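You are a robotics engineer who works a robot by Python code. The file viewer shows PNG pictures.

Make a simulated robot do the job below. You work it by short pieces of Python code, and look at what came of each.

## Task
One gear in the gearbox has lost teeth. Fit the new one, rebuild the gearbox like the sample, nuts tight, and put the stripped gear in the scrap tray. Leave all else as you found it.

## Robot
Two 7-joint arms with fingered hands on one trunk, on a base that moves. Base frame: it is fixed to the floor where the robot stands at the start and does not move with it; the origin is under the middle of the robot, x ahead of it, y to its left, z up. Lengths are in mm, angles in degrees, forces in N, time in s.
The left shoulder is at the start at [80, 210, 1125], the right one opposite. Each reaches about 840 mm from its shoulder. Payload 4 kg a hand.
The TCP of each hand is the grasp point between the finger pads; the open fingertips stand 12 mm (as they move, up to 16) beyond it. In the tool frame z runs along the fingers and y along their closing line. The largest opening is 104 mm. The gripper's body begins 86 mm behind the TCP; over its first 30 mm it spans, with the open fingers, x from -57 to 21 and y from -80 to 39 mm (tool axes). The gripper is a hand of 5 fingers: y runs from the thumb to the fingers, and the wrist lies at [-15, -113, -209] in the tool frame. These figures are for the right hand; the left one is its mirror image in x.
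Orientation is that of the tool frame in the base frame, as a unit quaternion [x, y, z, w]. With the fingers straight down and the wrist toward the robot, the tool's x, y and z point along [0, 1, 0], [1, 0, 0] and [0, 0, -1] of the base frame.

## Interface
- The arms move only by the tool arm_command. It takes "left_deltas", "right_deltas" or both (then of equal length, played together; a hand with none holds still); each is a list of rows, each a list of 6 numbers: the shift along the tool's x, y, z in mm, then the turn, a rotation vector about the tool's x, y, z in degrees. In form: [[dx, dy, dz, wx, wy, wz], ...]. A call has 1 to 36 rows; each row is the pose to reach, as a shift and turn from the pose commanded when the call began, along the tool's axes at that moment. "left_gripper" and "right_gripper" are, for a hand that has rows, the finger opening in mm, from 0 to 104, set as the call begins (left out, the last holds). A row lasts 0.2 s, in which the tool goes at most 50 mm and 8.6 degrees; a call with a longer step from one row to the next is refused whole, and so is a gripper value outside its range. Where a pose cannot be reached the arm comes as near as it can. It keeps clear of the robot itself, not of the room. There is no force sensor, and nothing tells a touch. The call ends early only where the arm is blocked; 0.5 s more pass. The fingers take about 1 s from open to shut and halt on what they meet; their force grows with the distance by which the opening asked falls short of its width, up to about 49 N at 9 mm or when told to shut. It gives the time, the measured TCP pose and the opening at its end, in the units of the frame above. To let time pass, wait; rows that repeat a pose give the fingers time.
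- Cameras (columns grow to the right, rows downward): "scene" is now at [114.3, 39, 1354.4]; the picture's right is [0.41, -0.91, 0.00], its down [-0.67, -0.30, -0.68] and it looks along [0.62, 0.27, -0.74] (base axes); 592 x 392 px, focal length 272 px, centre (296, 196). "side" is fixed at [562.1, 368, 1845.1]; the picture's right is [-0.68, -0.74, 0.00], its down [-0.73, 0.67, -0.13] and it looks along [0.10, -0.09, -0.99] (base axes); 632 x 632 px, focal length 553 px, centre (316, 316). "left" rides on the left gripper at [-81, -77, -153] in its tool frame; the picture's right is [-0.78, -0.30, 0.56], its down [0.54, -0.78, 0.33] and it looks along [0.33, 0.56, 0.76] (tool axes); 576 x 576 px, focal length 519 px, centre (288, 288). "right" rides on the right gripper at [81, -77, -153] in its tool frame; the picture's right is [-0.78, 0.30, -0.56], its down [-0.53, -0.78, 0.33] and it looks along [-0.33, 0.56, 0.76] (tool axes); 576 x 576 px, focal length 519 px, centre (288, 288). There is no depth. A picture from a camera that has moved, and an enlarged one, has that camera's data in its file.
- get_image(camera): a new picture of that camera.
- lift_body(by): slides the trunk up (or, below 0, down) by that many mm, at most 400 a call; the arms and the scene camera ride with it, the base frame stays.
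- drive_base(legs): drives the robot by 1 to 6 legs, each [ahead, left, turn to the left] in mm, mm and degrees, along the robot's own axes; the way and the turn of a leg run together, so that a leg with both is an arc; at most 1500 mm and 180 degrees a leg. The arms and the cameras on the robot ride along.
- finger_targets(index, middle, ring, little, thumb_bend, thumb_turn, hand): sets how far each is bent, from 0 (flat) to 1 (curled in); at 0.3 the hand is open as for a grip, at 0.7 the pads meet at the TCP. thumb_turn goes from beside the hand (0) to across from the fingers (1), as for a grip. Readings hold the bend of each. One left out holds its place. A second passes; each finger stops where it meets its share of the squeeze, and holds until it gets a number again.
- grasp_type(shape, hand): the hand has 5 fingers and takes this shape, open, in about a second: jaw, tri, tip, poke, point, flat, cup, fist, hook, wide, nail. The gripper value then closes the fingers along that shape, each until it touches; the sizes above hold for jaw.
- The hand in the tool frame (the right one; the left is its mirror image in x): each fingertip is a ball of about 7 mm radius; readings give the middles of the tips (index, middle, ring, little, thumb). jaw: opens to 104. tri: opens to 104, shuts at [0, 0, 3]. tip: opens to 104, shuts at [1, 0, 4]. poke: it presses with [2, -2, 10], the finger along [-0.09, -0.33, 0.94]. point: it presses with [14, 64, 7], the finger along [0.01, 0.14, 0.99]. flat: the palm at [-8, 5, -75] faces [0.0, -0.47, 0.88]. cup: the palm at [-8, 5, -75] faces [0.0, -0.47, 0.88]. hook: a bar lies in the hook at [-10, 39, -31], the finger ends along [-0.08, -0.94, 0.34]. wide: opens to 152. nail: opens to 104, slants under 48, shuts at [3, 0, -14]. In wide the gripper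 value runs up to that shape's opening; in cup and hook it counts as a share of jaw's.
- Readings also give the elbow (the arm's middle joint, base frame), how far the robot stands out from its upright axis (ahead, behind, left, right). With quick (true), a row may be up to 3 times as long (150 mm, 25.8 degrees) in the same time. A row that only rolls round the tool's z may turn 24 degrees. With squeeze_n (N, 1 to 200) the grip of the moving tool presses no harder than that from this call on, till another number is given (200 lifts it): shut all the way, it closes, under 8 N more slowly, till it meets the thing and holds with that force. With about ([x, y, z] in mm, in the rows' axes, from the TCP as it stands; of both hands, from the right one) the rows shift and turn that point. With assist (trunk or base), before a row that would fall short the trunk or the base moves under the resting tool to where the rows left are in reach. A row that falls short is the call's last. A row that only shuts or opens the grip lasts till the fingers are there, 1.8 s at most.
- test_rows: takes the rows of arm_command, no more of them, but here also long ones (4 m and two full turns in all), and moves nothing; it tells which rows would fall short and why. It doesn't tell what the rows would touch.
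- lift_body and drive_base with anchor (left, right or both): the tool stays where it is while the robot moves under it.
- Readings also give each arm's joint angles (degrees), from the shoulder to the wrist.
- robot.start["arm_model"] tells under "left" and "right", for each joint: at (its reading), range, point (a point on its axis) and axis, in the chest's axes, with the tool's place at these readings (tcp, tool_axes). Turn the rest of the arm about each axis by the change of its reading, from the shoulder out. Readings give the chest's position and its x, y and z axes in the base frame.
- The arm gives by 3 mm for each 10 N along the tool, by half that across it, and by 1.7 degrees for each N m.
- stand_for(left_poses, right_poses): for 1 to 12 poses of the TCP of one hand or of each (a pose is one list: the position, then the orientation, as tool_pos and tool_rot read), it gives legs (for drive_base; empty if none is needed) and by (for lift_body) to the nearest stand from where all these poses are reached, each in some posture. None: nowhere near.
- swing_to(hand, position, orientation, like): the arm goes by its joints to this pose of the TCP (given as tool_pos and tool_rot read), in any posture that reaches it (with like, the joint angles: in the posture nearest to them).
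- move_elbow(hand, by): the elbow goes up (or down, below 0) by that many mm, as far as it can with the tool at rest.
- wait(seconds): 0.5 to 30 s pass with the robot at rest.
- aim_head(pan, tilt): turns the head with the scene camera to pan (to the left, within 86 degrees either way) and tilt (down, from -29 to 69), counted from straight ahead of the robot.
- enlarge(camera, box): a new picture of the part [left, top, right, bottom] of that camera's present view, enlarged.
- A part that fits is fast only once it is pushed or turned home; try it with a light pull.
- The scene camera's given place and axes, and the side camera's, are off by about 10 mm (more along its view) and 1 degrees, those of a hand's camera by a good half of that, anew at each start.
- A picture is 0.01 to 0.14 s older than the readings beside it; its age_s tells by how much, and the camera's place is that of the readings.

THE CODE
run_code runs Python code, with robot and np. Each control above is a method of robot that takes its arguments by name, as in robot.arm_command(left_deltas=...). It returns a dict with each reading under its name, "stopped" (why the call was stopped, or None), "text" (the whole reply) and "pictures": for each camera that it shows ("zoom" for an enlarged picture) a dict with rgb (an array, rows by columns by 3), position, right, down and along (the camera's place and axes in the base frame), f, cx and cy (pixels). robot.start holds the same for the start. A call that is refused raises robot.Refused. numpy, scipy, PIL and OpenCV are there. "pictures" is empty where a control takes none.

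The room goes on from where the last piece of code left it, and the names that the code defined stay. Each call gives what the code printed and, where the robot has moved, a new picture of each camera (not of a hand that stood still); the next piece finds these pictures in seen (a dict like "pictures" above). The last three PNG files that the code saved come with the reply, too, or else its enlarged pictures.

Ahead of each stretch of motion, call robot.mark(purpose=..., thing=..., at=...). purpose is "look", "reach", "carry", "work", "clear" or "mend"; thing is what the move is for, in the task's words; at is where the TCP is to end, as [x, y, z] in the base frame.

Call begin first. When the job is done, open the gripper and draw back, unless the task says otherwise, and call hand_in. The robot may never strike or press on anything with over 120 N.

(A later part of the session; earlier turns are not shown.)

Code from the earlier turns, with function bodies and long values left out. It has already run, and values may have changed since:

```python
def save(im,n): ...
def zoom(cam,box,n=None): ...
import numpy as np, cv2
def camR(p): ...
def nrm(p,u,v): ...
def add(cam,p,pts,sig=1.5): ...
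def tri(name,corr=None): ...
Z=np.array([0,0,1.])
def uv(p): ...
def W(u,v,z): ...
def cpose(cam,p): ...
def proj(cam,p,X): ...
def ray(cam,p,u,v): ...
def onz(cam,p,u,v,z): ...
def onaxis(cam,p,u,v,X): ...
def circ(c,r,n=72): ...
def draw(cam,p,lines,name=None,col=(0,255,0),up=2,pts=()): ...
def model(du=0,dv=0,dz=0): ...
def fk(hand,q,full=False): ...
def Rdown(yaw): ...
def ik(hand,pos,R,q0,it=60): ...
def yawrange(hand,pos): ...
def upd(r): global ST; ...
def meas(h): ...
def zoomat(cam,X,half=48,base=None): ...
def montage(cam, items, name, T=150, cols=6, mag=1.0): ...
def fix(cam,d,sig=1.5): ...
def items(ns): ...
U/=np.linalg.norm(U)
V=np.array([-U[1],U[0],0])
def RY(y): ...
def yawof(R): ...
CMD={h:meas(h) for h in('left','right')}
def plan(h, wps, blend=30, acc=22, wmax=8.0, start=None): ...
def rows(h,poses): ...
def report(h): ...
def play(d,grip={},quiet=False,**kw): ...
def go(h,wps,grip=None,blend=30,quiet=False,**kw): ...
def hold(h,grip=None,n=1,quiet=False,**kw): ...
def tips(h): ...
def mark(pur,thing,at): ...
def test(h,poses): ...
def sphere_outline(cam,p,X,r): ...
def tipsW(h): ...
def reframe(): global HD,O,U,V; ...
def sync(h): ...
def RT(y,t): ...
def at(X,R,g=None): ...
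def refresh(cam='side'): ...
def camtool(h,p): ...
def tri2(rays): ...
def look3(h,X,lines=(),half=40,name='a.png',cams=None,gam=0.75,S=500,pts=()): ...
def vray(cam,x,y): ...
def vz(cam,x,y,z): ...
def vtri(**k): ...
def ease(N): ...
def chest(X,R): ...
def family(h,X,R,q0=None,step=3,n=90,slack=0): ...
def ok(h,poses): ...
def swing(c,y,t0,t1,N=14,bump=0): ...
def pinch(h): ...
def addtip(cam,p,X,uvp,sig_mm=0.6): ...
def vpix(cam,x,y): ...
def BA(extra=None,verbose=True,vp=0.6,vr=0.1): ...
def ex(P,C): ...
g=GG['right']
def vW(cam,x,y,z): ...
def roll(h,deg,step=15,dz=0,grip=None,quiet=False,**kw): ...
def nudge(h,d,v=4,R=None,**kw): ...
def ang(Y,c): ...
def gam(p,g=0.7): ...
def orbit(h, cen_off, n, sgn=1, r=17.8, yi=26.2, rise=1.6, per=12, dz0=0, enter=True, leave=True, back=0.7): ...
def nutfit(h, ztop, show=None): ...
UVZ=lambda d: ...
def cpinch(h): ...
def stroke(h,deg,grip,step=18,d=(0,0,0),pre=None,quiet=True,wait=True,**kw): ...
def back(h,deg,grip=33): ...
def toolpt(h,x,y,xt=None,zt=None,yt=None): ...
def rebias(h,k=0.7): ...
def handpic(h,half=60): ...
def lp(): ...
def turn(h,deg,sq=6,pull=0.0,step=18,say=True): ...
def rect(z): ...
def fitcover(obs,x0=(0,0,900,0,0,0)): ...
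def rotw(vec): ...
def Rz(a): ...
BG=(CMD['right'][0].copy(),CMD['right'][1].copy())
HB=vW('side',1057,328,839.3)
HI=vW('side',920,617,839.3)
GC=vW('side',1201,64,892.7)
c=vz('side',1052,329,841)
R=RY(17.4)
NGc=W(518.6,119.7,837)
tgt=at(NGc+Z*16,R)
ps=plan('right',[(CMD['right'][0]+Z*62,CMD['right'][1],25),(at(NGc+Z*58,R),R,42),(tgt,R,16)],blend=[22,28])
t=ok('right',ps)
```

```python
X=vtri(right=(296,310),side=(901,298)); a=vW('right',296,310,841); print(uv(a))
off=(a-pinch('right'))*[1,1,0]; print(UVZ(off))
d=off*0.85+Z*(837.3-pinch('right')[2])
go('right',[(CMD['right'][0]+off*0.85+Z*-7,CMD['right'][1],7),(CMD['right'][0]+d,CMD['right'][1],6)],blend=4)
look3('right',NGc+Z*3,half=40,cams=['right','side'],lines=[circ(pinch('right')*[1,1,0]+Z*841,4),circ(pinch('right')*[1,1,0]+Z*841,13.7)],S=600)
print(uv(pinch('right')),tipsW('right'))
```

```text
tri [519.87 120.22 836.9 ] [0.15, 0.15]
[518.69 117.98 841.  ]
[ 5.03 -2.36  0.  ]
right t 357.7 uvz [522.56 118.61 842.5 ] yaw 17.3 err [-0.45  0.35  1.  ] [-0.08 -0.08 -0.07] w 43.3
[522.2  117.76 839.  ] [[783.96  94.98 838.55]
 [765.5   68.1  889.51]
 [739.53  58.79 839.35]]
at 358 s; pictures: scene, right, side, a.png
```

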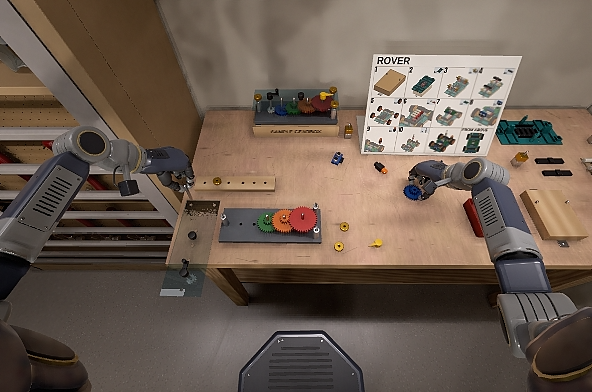

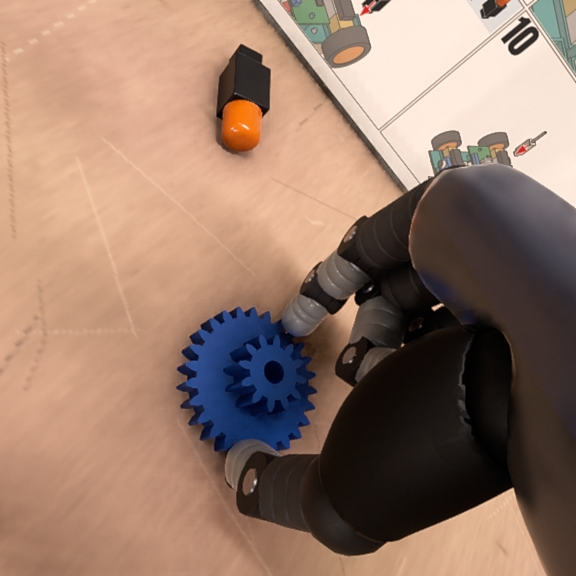

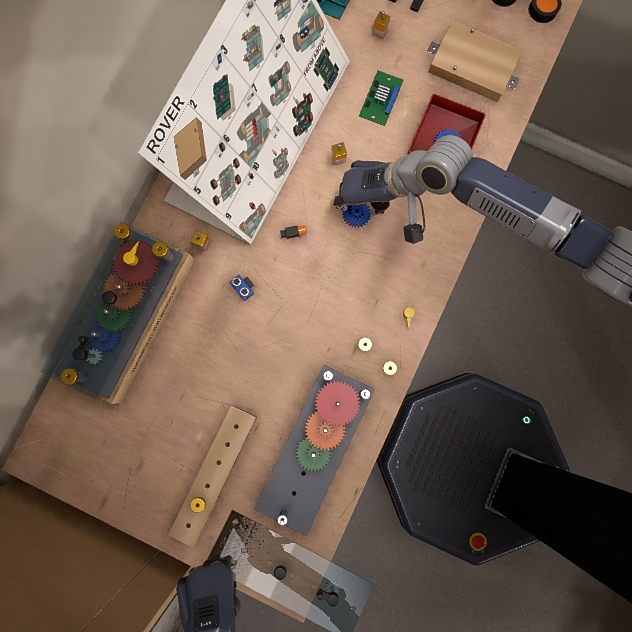

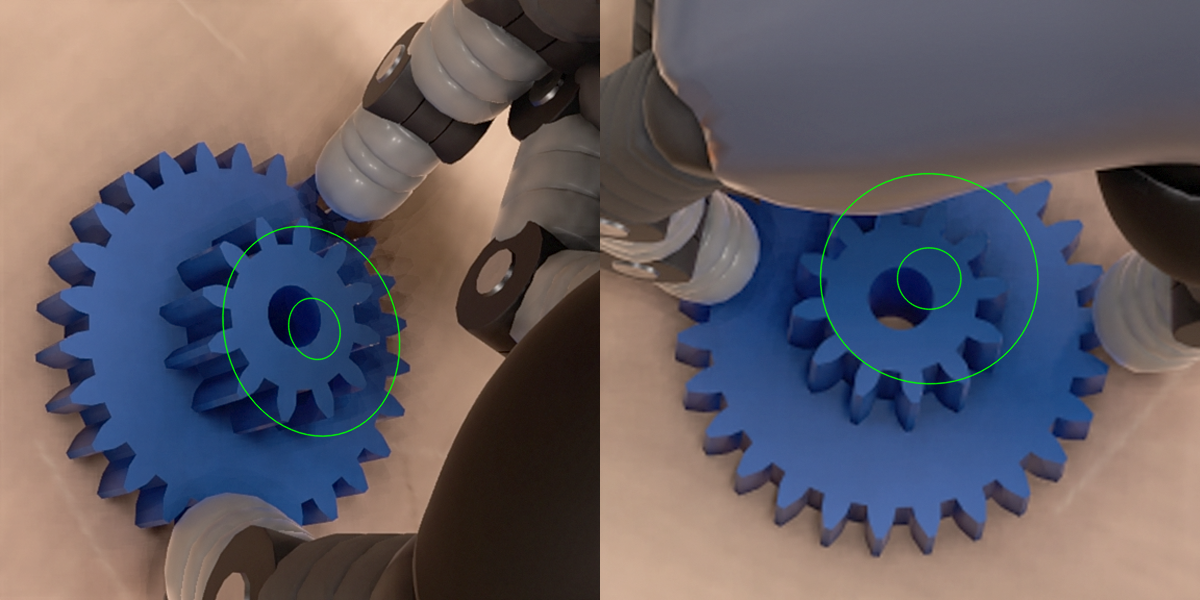

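```python
X=vtri(right=(294,317),side=(901,298)); print(UVZ(X-pinch('right')))
print(UVZ(vW('right',294,317,841)-pinch('right')),UVZ(vW('side',901,298,840.5)-pinch('right')))
```

```text
tri [520.66 120.4  834.85] [0.27, 0.27]
[-1.55  2.64 -4.15]
[-3.2  -1.11  2.  ] [-3.66  2.17  1.5 ]
at 358 s; pictures: none, as the robot has not moved
```

```python
T=tipsW('right')
look3('right',NGc+Z*3,half=36,cams=['right','scene','side'],pts=[T[0],T[2]],S=600)
```

```text
at 358 s; pictures: a.png
```

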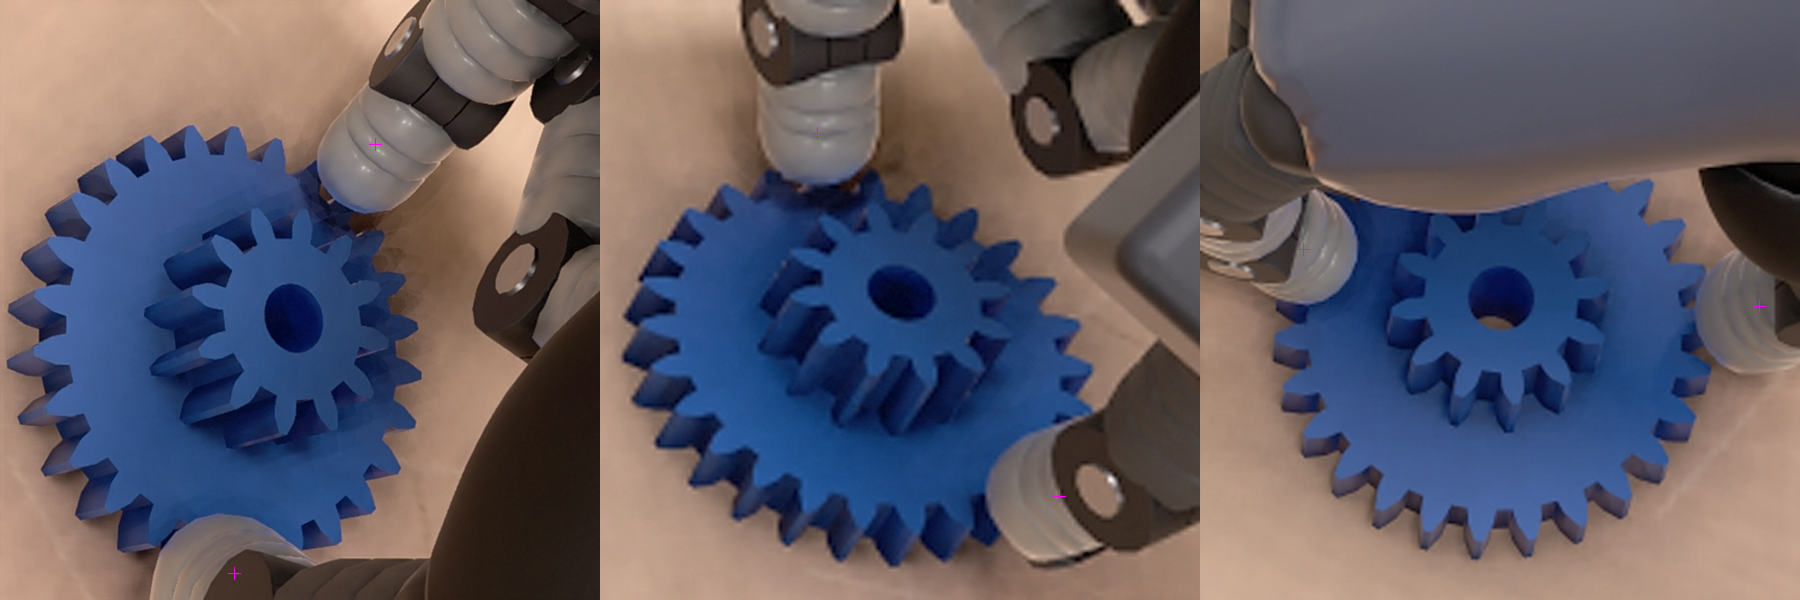

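```python
B=vtri(right=(293,318),scene=(901,292),side=(1501,298))
I=vtri(right=(372,157),scene=(818,128),side=(1303,250))
Th=vtri(right=(228,582),scene=(1050,497),side=(1757,312))
print(UVZ(B-(I+Th)/2), uv(T[0]),uv(T[2]))
vtri(scene=(901,292),side=(1501,298))
```

```text
tri [519.75 120.13 837.64] [1.21, 1.17, 0.27]
tri [514.93 145.34 837.3 ] [1.0, 1.1, 0.42]
tri [531.49  90.37 838.42] [0.93, 0.72, 0.22]
[-3.46  2.27 -0.22] [514.22 145.01 838.55] [531.77  90.47 839.35]
tri [518.73 119.96 840.  ] [0.03, 0.03]
at 358 s; pictures: none, as the robot has not moved
```

```python
p0=pinch('right')
nudge('right',-3.2*U+2.0*V-3.4*Z,v=4,grip=36)
rest=UVZ(p0+(-3.5*U+2.2*V-3.4*Z)-pinch('right')); print(rest)
if np.abs(rest).max()<1.7:
    hold('right',0,squeeze_n=6)
T=tipsW('right'); print(tips('right'))
look3('right',NGc+Z*3,half=36,cams=['right','scene','side'],pts=[T[0],T[2]],S=600)
```

```text
right t 358.7 uvz [517.82 121.32 840.2 ] yaw 17.1 err [-1.99  1.06  2.1 ] [ 0.08 -0.08 -0.32] w 35.4
[ 1.24 -0.52 -1.1 ]
right t 359.7 uvz [517.69 121.26 840.7 ] yaw 17.3 err [-2.12  1.    2.6 ] [ 0.16 -0.01 -0.07] w 23.3
[[ -0.6  17.    4.4]
 [ -9.4  -3.6 -47. ]
 [  0.5 -23.5   3.2]]
at 360 s; pictures: scene, right, side, a.png
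```

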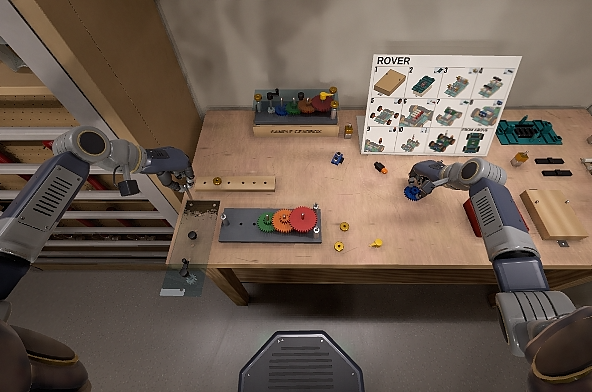

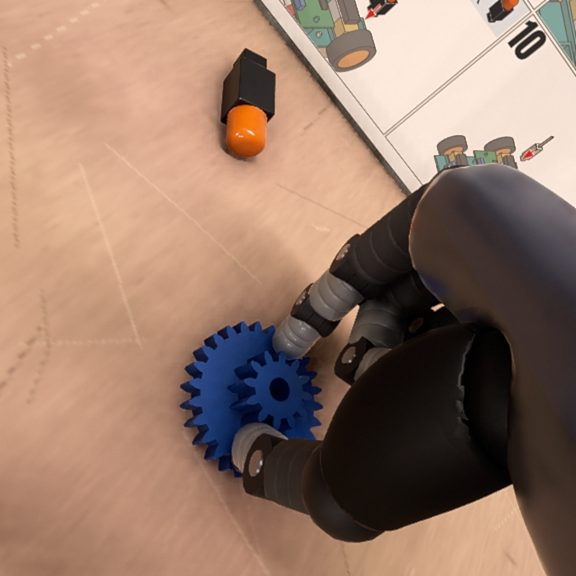

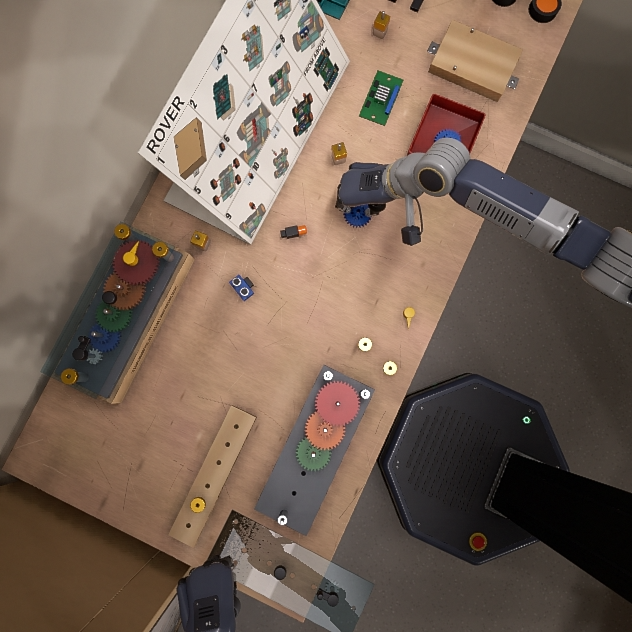

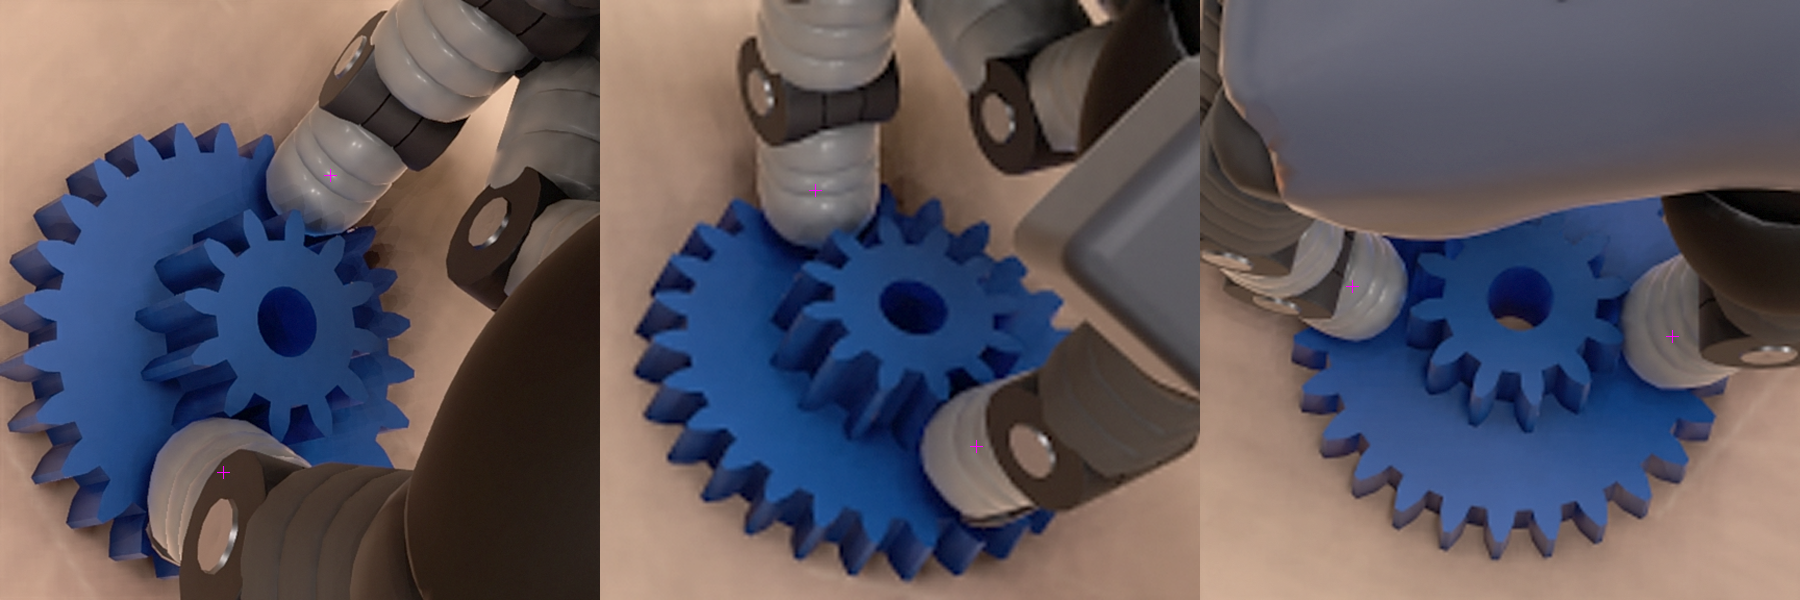

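```python
play({'right':[(CMD['right'][0]+Z*2,CMD['right'][1])]*2},{'right':0},squeeze_n=6)
T=tipsW('right'); print(tips('right'),uv(pinch('right')))
look3('right',NGc+Z*3,half=36,cams=['right','scene','side'],pts=[T[0],T[2]],S=600)
```

```text
right t 360.6 uvz [517.95 121.37 841.2 ] yaw 17.2 err [-1.86  1.12  1.1 ] [-0.17 -0.16 -0.17] w 22.8
[[  1.   15.2   4.3]
 [ -7.9  -3.1 -53.7]
 [ -0.3 -21.2   3.4]] [517.6  120.52 837.7 ]
at 361 s; pictures: scene, side, a.png
```

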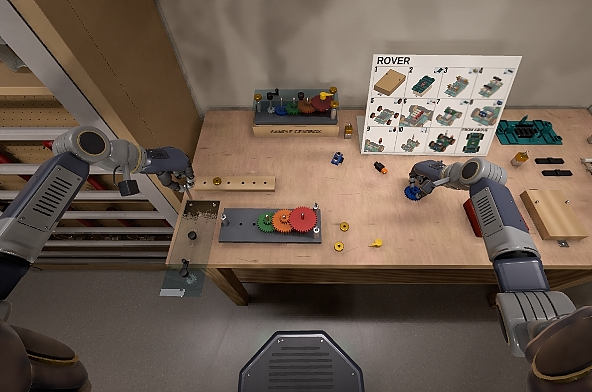

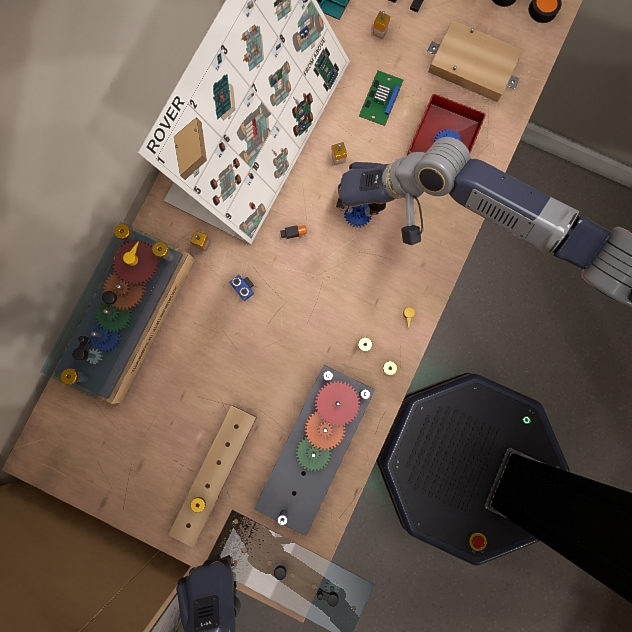

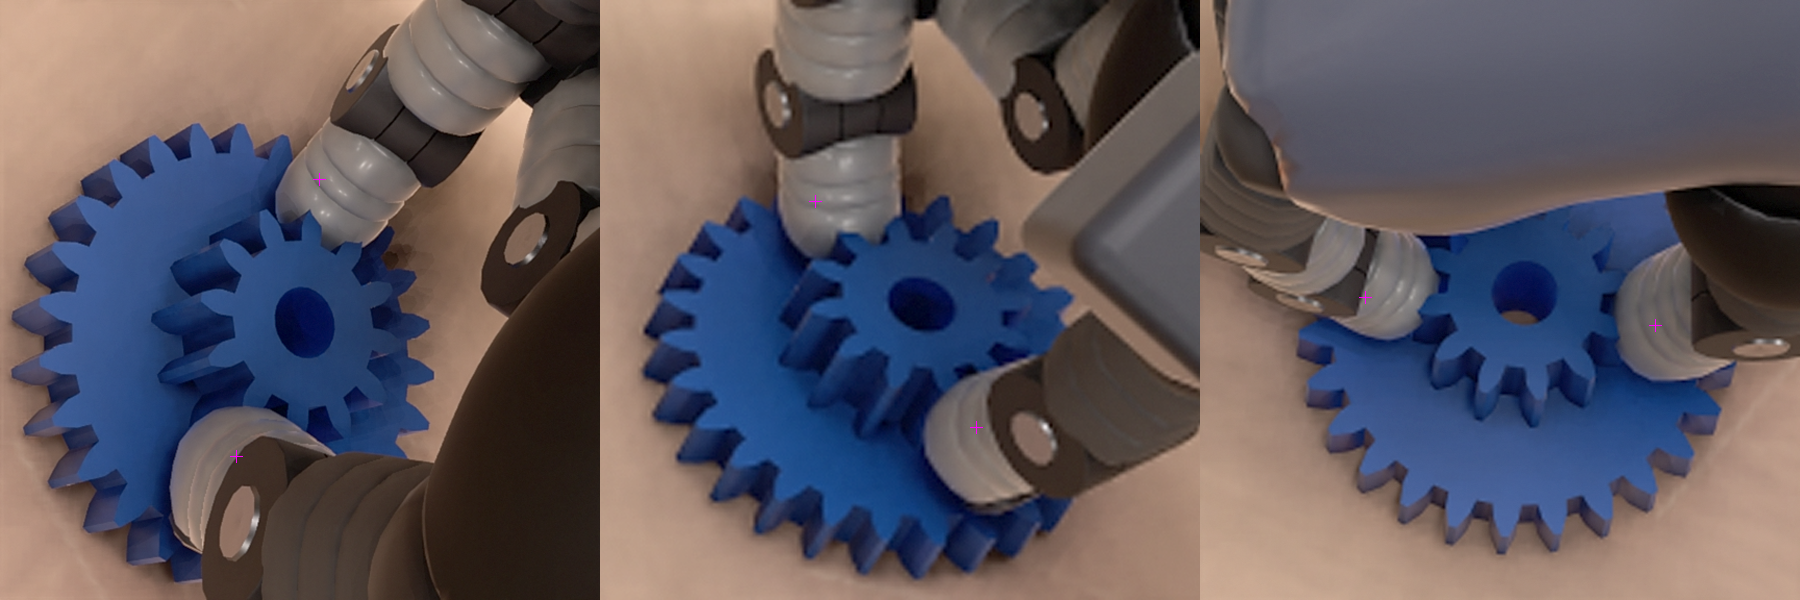

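```python
R=RY(13.5); gg=np.array([0.4,-3.0,3.5])
tgt=at(W(13,0.5,866),R,gg)
mark('carry','new gear',at(W(39.5,0.5,856),R,gg))
ps=plan('right',[(CMD['right'][0]+Z*20,CMD['right'][1],12),(CMD['right'][0]+Z*85-U*10,CMD['right'][1],30),(at(W(260,40,960),R,gg),R,42),(at(W(13,0.5,960),R,gg),R,36),(at(W(13,0.5,900),R,gg),R,22),(tgt,R,11)],blend=[8,35,60,28,10])
for p,Rr in ps: print(uv(p+Rr@gg).round(0),end=' ')
t=ok('right',ps); print(len(ps),t)
if 'every' in t:
    play({'right':ps})
    T=tipsW('right'); print(tips('right'),uv(pinch('right')))
    look3('right',W(28,0,858),half=50,cams=['right','left','side'],lines=[circ(HB,4.3)],S=600)
```

```text
[520. 117. 848.] [520. 117. 860.] [516. 117. 886.] [507. 116. 911.] [483. 109. 926.] [443.  97. 932.] [404.  84. 938.] [365.  72. 944.] [326.  60. 950.] [286.  49. 955.] [249.  40. 959.] [214.  33. 960.] [179.  27. 960.] [144.  21. 960.] [109.  16. 960.] [ 74.  10. 960.] [ 39.   5. 960.] [ 18.   1. 951.] [ 13.   1. 935.] [ 13.   0. 914.] [ 13.   0. 897.] [ 13.   0. 886.] [ 13.   0. 875.] [ 13.   0. 866.] 24 every row is in reach
right t 366.6 uvz [ 11.42   4.74 869.9 ] yaw 13.4 err [-1.26  1.23  0.4 ] [ 0.14 -0.33 -0.11] w 22.8
[[  1.   15.2   4.3]
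 [ -7.6  -1.9 -59.3]
 [ -0.3 -21.2   3.4]] [ 11.02   3.93 866.4 ]
at 367 s; pictures: scene, right, side, a.png
```

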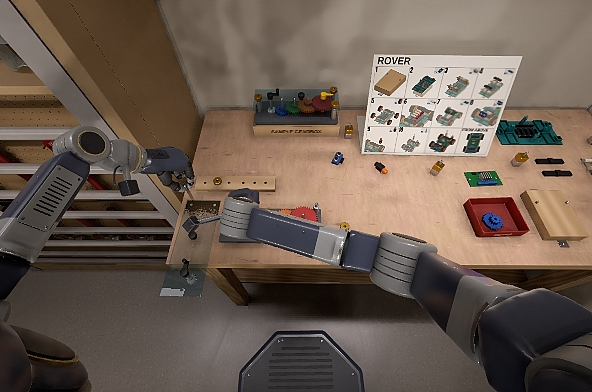

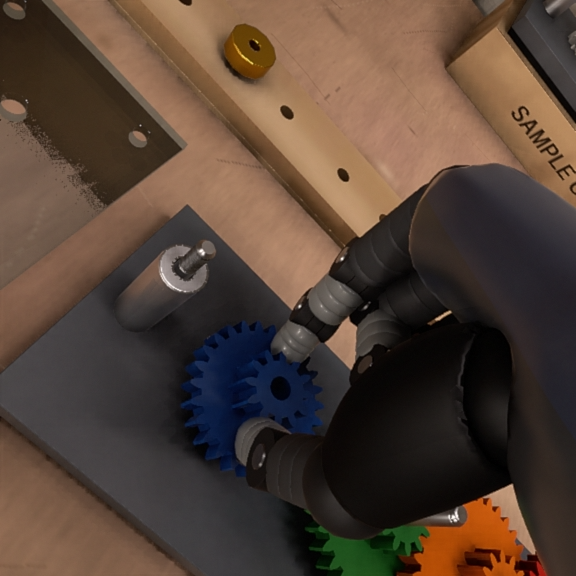

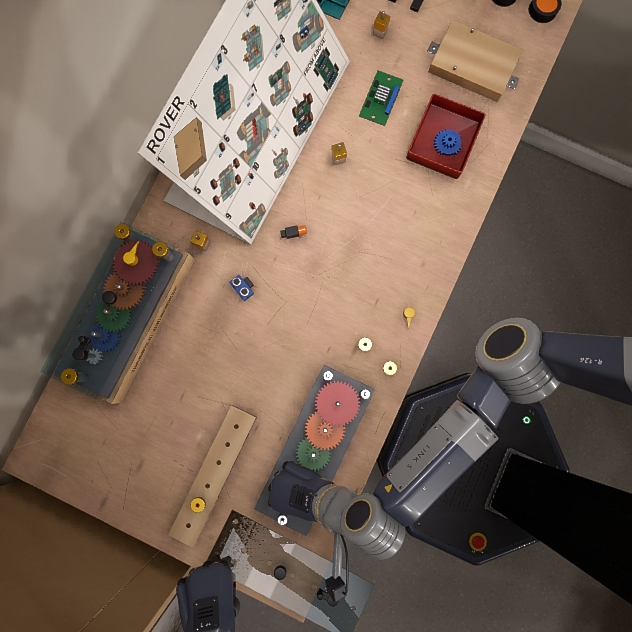

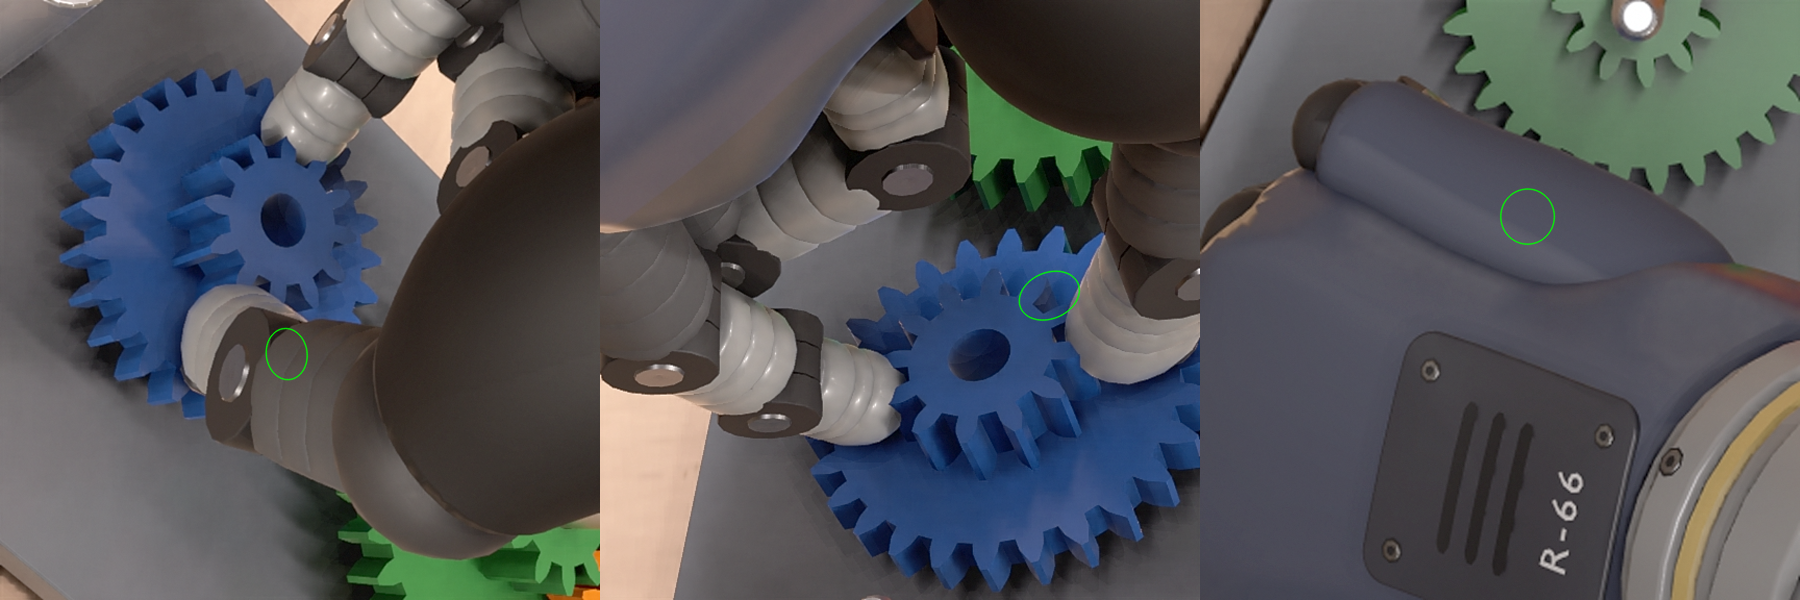

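```python
B=vtri(right=(283,220),left=(980,355)); print(UVZ(B-pinch('right')))
c=vz('right',283,220,B[2])
for xy in [(252,141),(219,166),(208,209),(283,135),(314,308)]:
    d=vz('right',*xy,B[2])-c; print(np.hypot(d[0],d[1]), np.degrees(np.arctan2(d[1],d[0]))%30)
go('right',[(CMD['right'][0]+U*4-V*0.8-Z*10.6,CMD['right'][1],6)])
print(uv(pinch('right')))
look3('right',W(28,0,858),half=50,cams=['right','left'],lines=[circ(HB*[1,1,0]+Z*859.5,4.3)],S=700)
```

```text
tri [ 12.97   1.08 869.65] [0.72, 0.72]
[ 1.95 -2.85  3.25]
12.796396694190303 0.8514343386619032
13.223421645576444 3.908796594421119
13.0580116090098 4.184754281364405
13.32343919472609 4.592287098861732
13.756875960794263 28.35646952090567
right t 367.5 uvz [ 14.09   4.13 858.6 ] yaw 13.4 err [-2.6   1.42 -0.3 ] [ 0.14 -0.33 -0.11] w 22.8
[ 13.68   3.32 855.1 ]
at 367 s; pictures: scene, right, side, a.png
```

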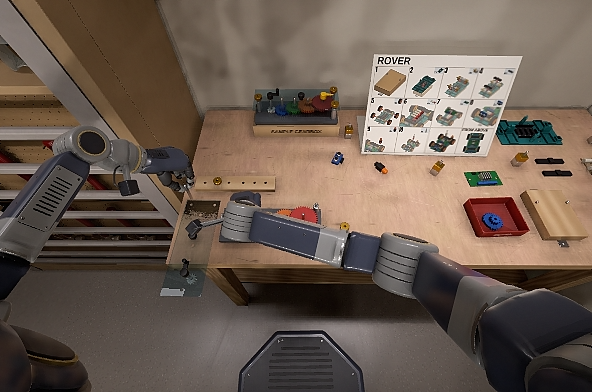

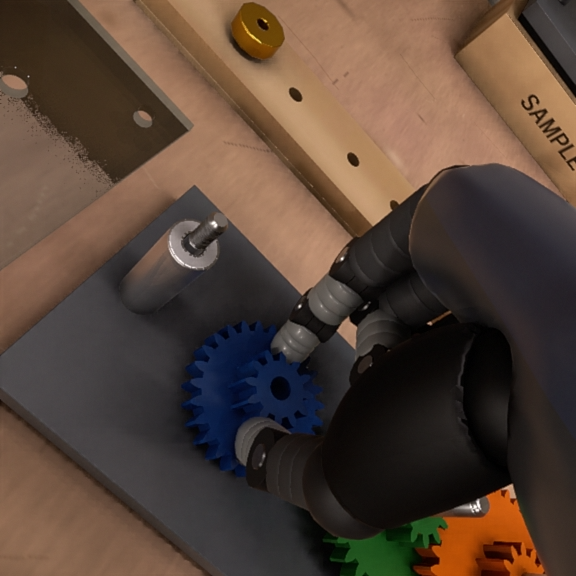

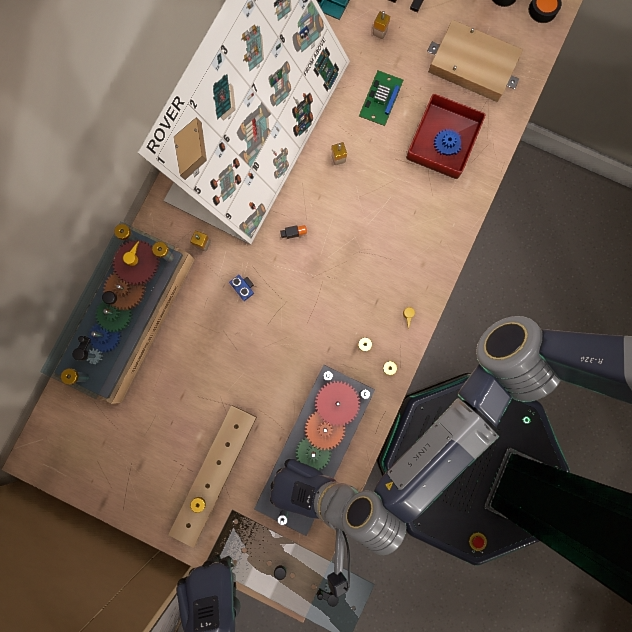

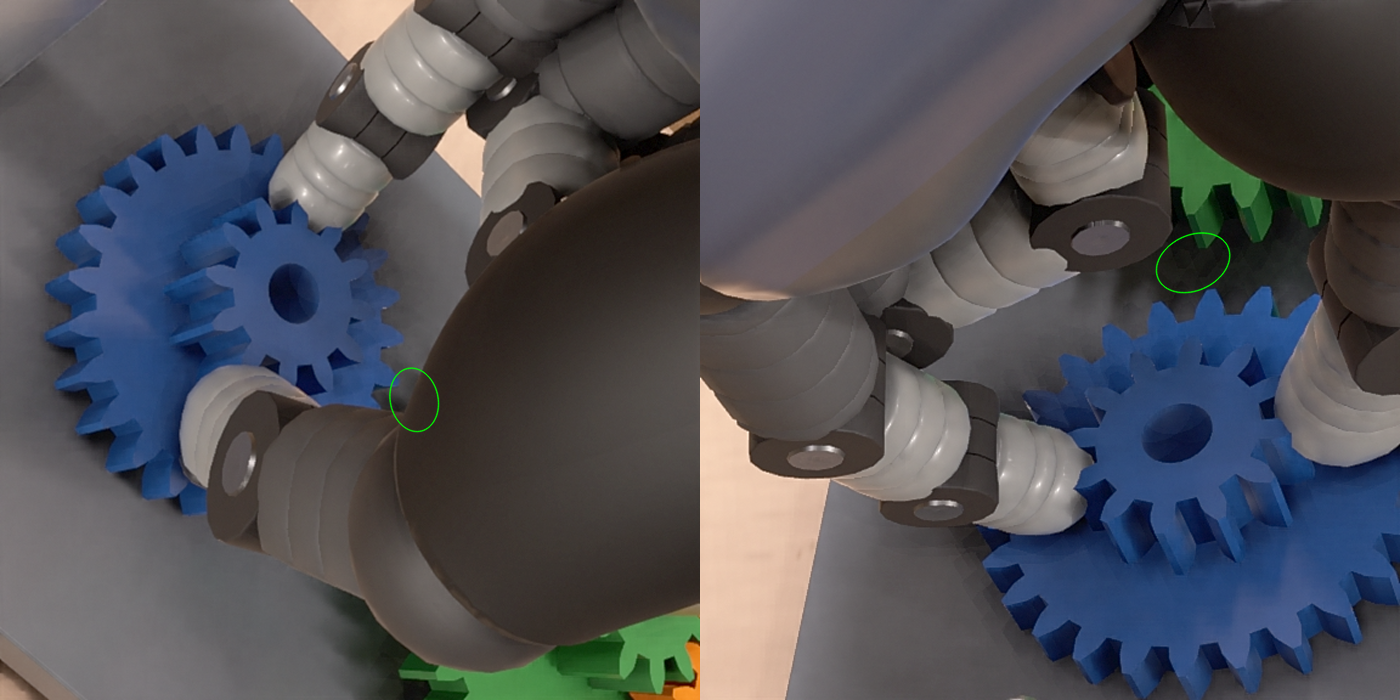

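```python
B=vtri(right=(294,293),left=(1177,433)); print(UVZ(B-pinch('right')))
print(vz('right',294,293,859.5),vz('left',1177,433,859.5))
look3('right',W(-38.5,0.6,890),half=30,cams=['right','left','side'],S=500)
print(UVZ(BG[0]-CMD['right'][0]),yawof(BG[1]))
```

```text
tri [ 15.59  -0.62 859.32] [0.28, 0.28]
[ 1.9  -3.94  4.22]
[ 15.78  -0.52 859.5 ] [ 15.19  -0.82 859.5 ]
[21.82 -4.16 -0.64] 15.0
at 367 s; pictures: a.png
```

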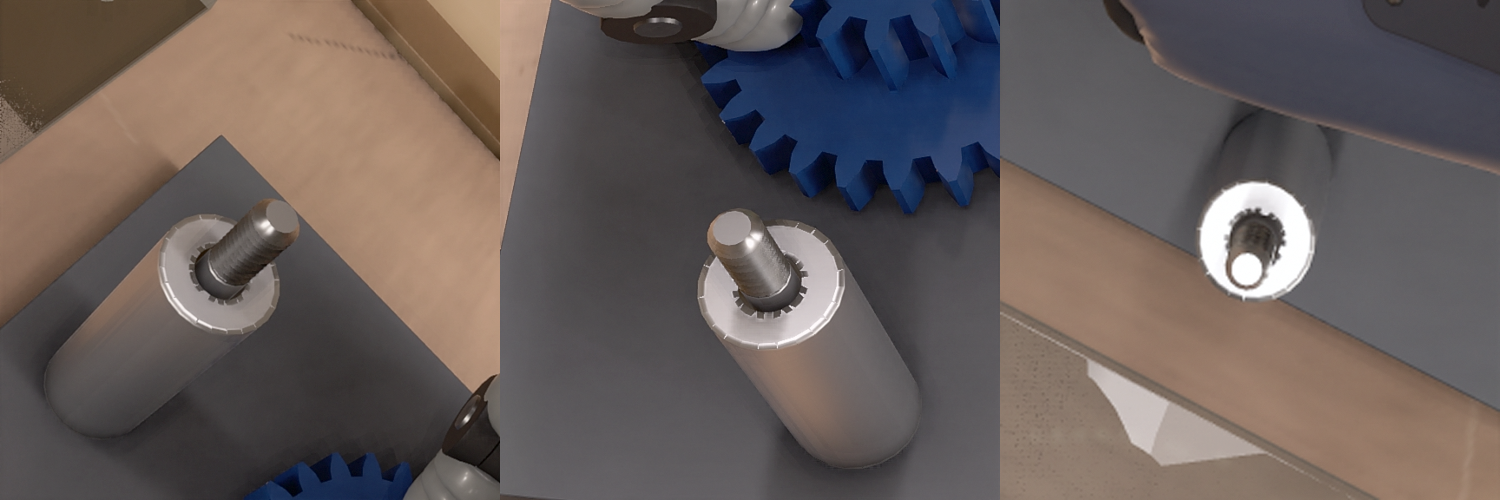

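```python
SA=vtri(right=(281,216),left=(733,228)); print(vz('side',1247,270,898),vz('left',733,228,898),vz('right',281,216,898))
# slide: bore -> 3 mm short of the hole first
d=(HB-B)*[1,1,0]-U*1.5
Rn=RY(10); gb=np.array([0,-3.0,3.5]); c=CMD['right'][0]+CMD['right'][1]@gb
mark('carry','new gear',at(c+d,Rn,gb))
go('right',[(at(c+d*0.6,Rn,gb),Rn,7),(at(c+d,Rn,gb),Rn,3.5)],blend=3)
print(uv(pinch('right')),tips('right'))
look3('right',W(40,0,858),half=42,cams=['right','left'],lines=[circ(HB*[1,1,0]+Z*859.5,4.3)],S=700)
```

```text
tri [-39.19   0.4  898.56] [0.27, 0.27]
[-38.88   0.59 898.  ] [-39.2    0.39 898.  ] [-38.99   1.1  898.  ]
right t 369.0 uvz [ 37.08   5.56 859.1 ] yaw 9.8 err [-2.21  1.69  0.2 ] [ 0.13 -0.34 -0.15] w 22.8
[ 36.63   4.78 855.6 ] [[  1.   15.2   4.3]
 [ -7.6  -1.9 -59.3]
 [ -0.3 -21.2   3.4]]
at 369 s; pictures: scene, right, side, a.png
```

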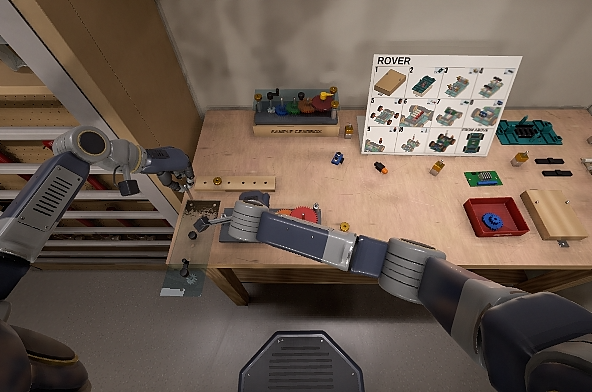

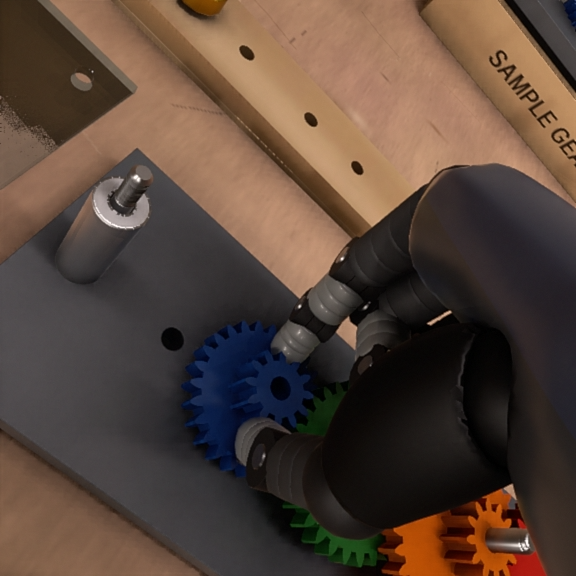

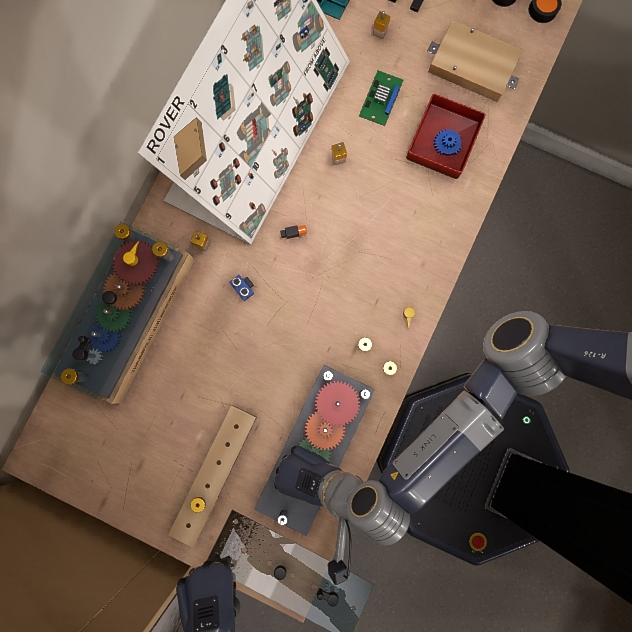

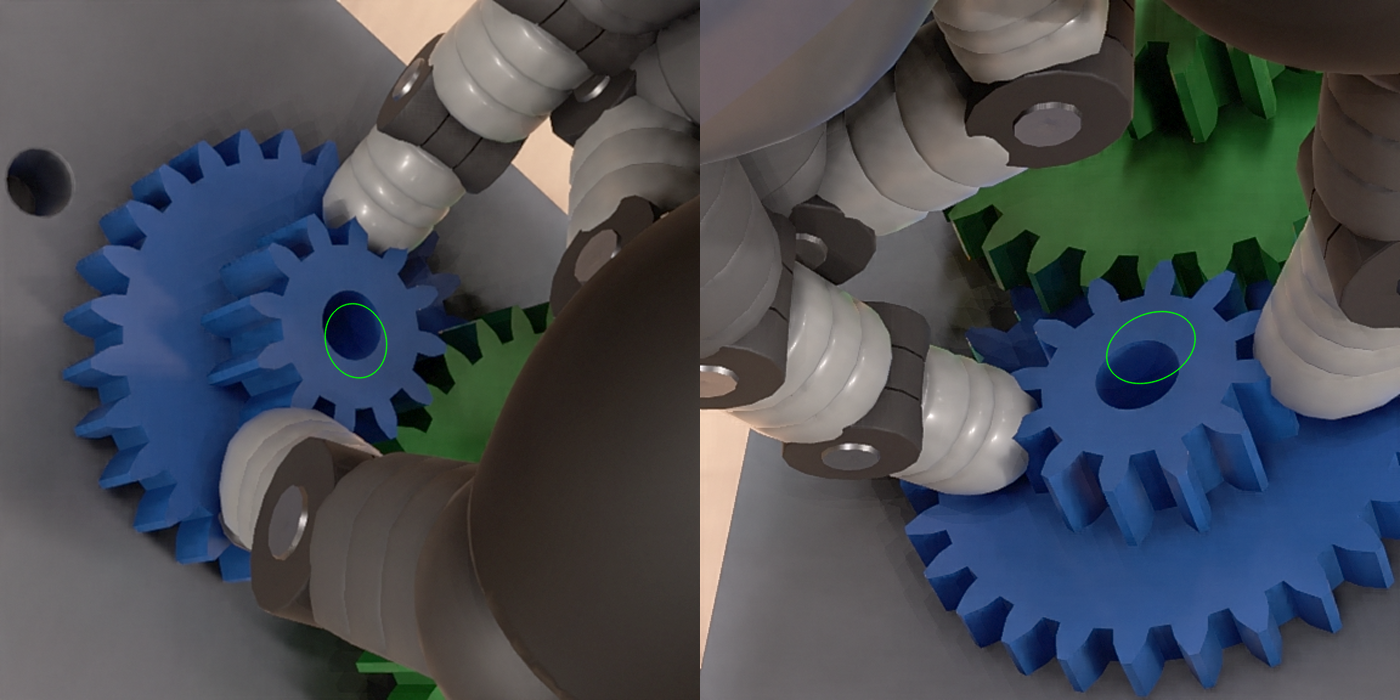

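```python
B=vtri(right=(352,325),left=(1138,374))
print(vz('right',352,325,859.5),vz('left',1138,374,859.5),'HI',vz('right',40,182,839.3),uv(HI))
look3('right',W(50,0,858),half=20,cams=['right','left'],S=700,gam=0.6,name='b.png')
look3('right',W(1.5,0.6,839.3),half=20,cams=['right','left'],S=400,lines=[circ(HI,4.3)])
```

```text
tri [ 38.45   2.35 857.36] [0.64, 0.64]
[ 38.1    1.69 859.5 ] [ 36.42   1.33 859.5 ] HI [  1.89   0.1  839.3 ] [  1.48   0.61 839.3 ]
at 369 s; pictures: b.png, a.png
```

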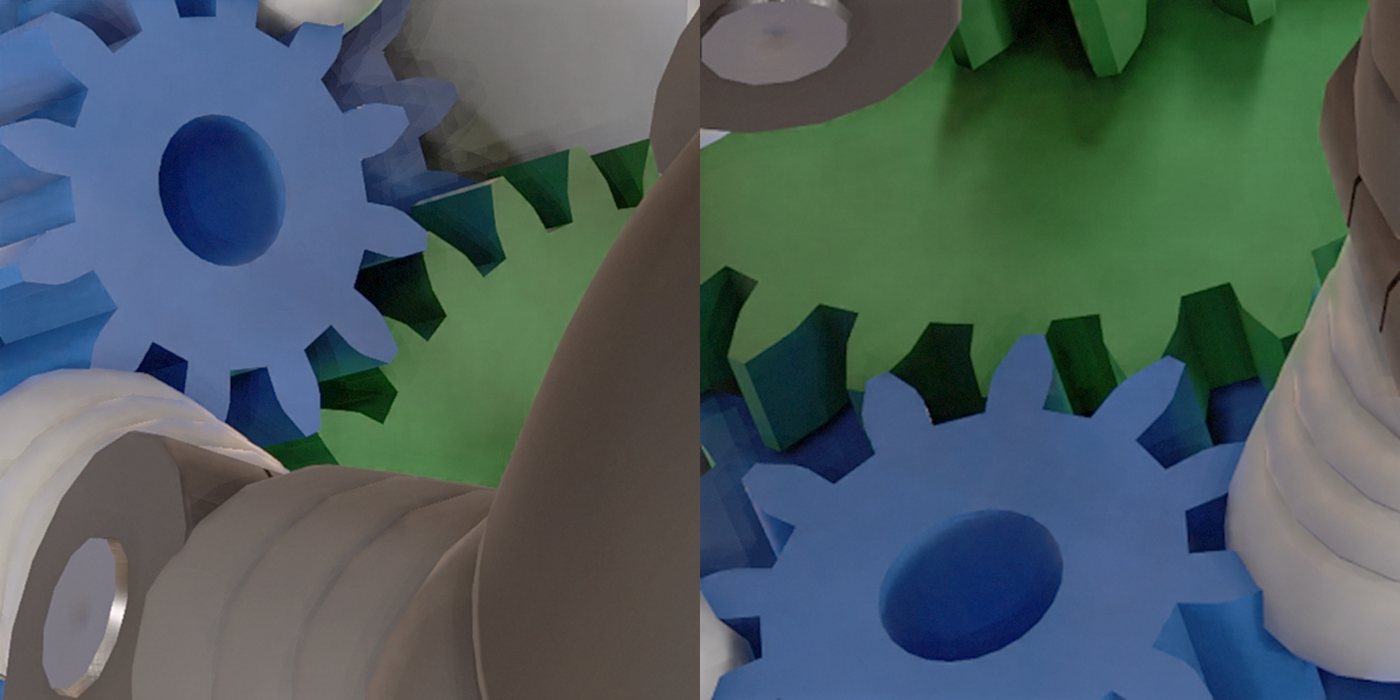

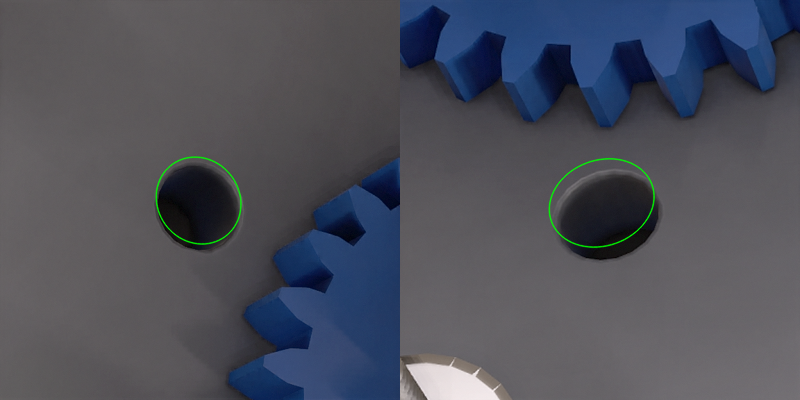

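```python
bl=uv(HI)-vz('left',608,215,839.3); print(bl)
look3('right',W(50,0,858),half=20,cams=['right','left'],S=700,gam=0.6,name='b.png')
print('bore',vz('left',971,585,859.5)+bl, vz('right',222,190,859.5)-[0.41,-0.5,0])
for xy in [(950,324),(1077,319),(1207,290)]: print('gap',vz('left',*xy,856.5)+bl)
for xy in [(880,377),(1035,337),(1178,360)]: print('tooth',vz('left',*xy,859.5)+bl)
for xy in [(497,267),(438,327),(391,408)]: print('gap',vz('right',*xy,856.5)-[0.41,-0.5,0])
for xy in [(427,243),(394,358),(314,433)]: print('tooth',vz('right',*xy,859.5)-[0.41,-0.5,0])
```

```text
[1.19 0.71 0.  ]
bore [ 37.52   2.09 859.5 ] [ 37.64   2.13 859.5 ]
gap [ 54.53   5.87 856.5 ]
gap [ 53.94  -0.01 856.5 ]
gap [ 54.7   -5.71 856.5 ]
tooth [ 49.84   7.87 859.5 ]
tooth [ 51.09   0.97 859.5 ]
tooth [ 48.86  -5.63 859.5 ]
gap [ 56.45  11.64 856.5 ]
gap [ 54.67   6.1  856.5 ]
gap [ 54.21   0.25 856.5 ]
tooth [ 50.16   8.01 859.5 ]
tooth [ 51.44   1.12 859.5 ]
tooth [ 49.09  -5.44 859.5 ]
at 369 s; pictures: b.png
```

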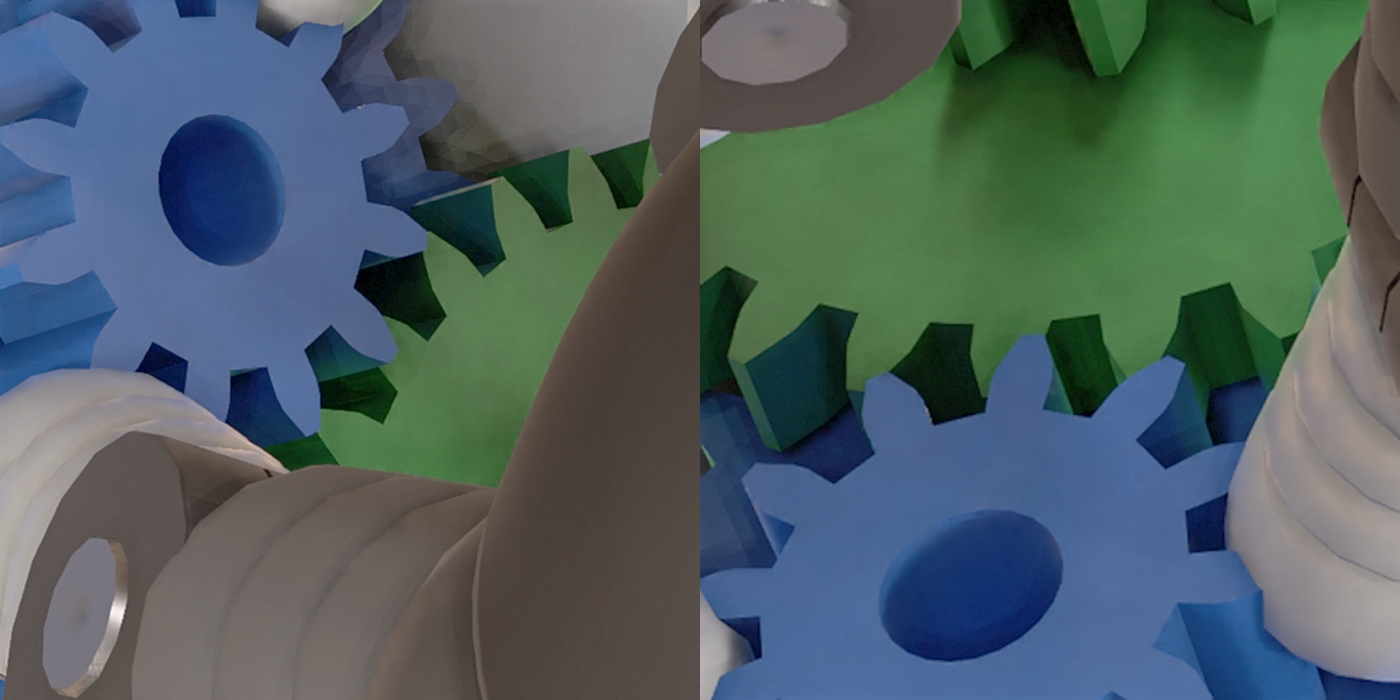

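```python
Rn=RY(12); c=CMD['right'][0]+CMD['right'][1]@gb; d=U*1.9-V*1.7
go('right',[(at(c+d,Rn,gb),Rn,1.5)])
look3('right',W(45,0,858),half=20,cams=['right','left'],S=700,gam=0.6,name='b.png',lines=[circ(HB*[1,1,0]+Z*859.5-U*bl[0]-V*bl[1],4.2)])
look3('right',W(1.5,0.6,839.3),half=20,cams=['right','left'],S=400,lines=[circ(HI,4.3)])
look3('right',W(45,0,858),half=20,cams=['right','left'],S=700,gam=0.6,name='b.png',lines=[circ(HB*[1,1,0]+Z*859.5-U*bl[0]-V*bl[1],4.2)])
```

```text
right t 369.6 uvz [ 38.77   3.29 859.3 ] yaw 11.7 err [-2.32  1.14  0.4 ] [ 0.05 -0.41 -0.31] w 22.8
at 370 s; pictures: scene, side, a.png, b.png
```

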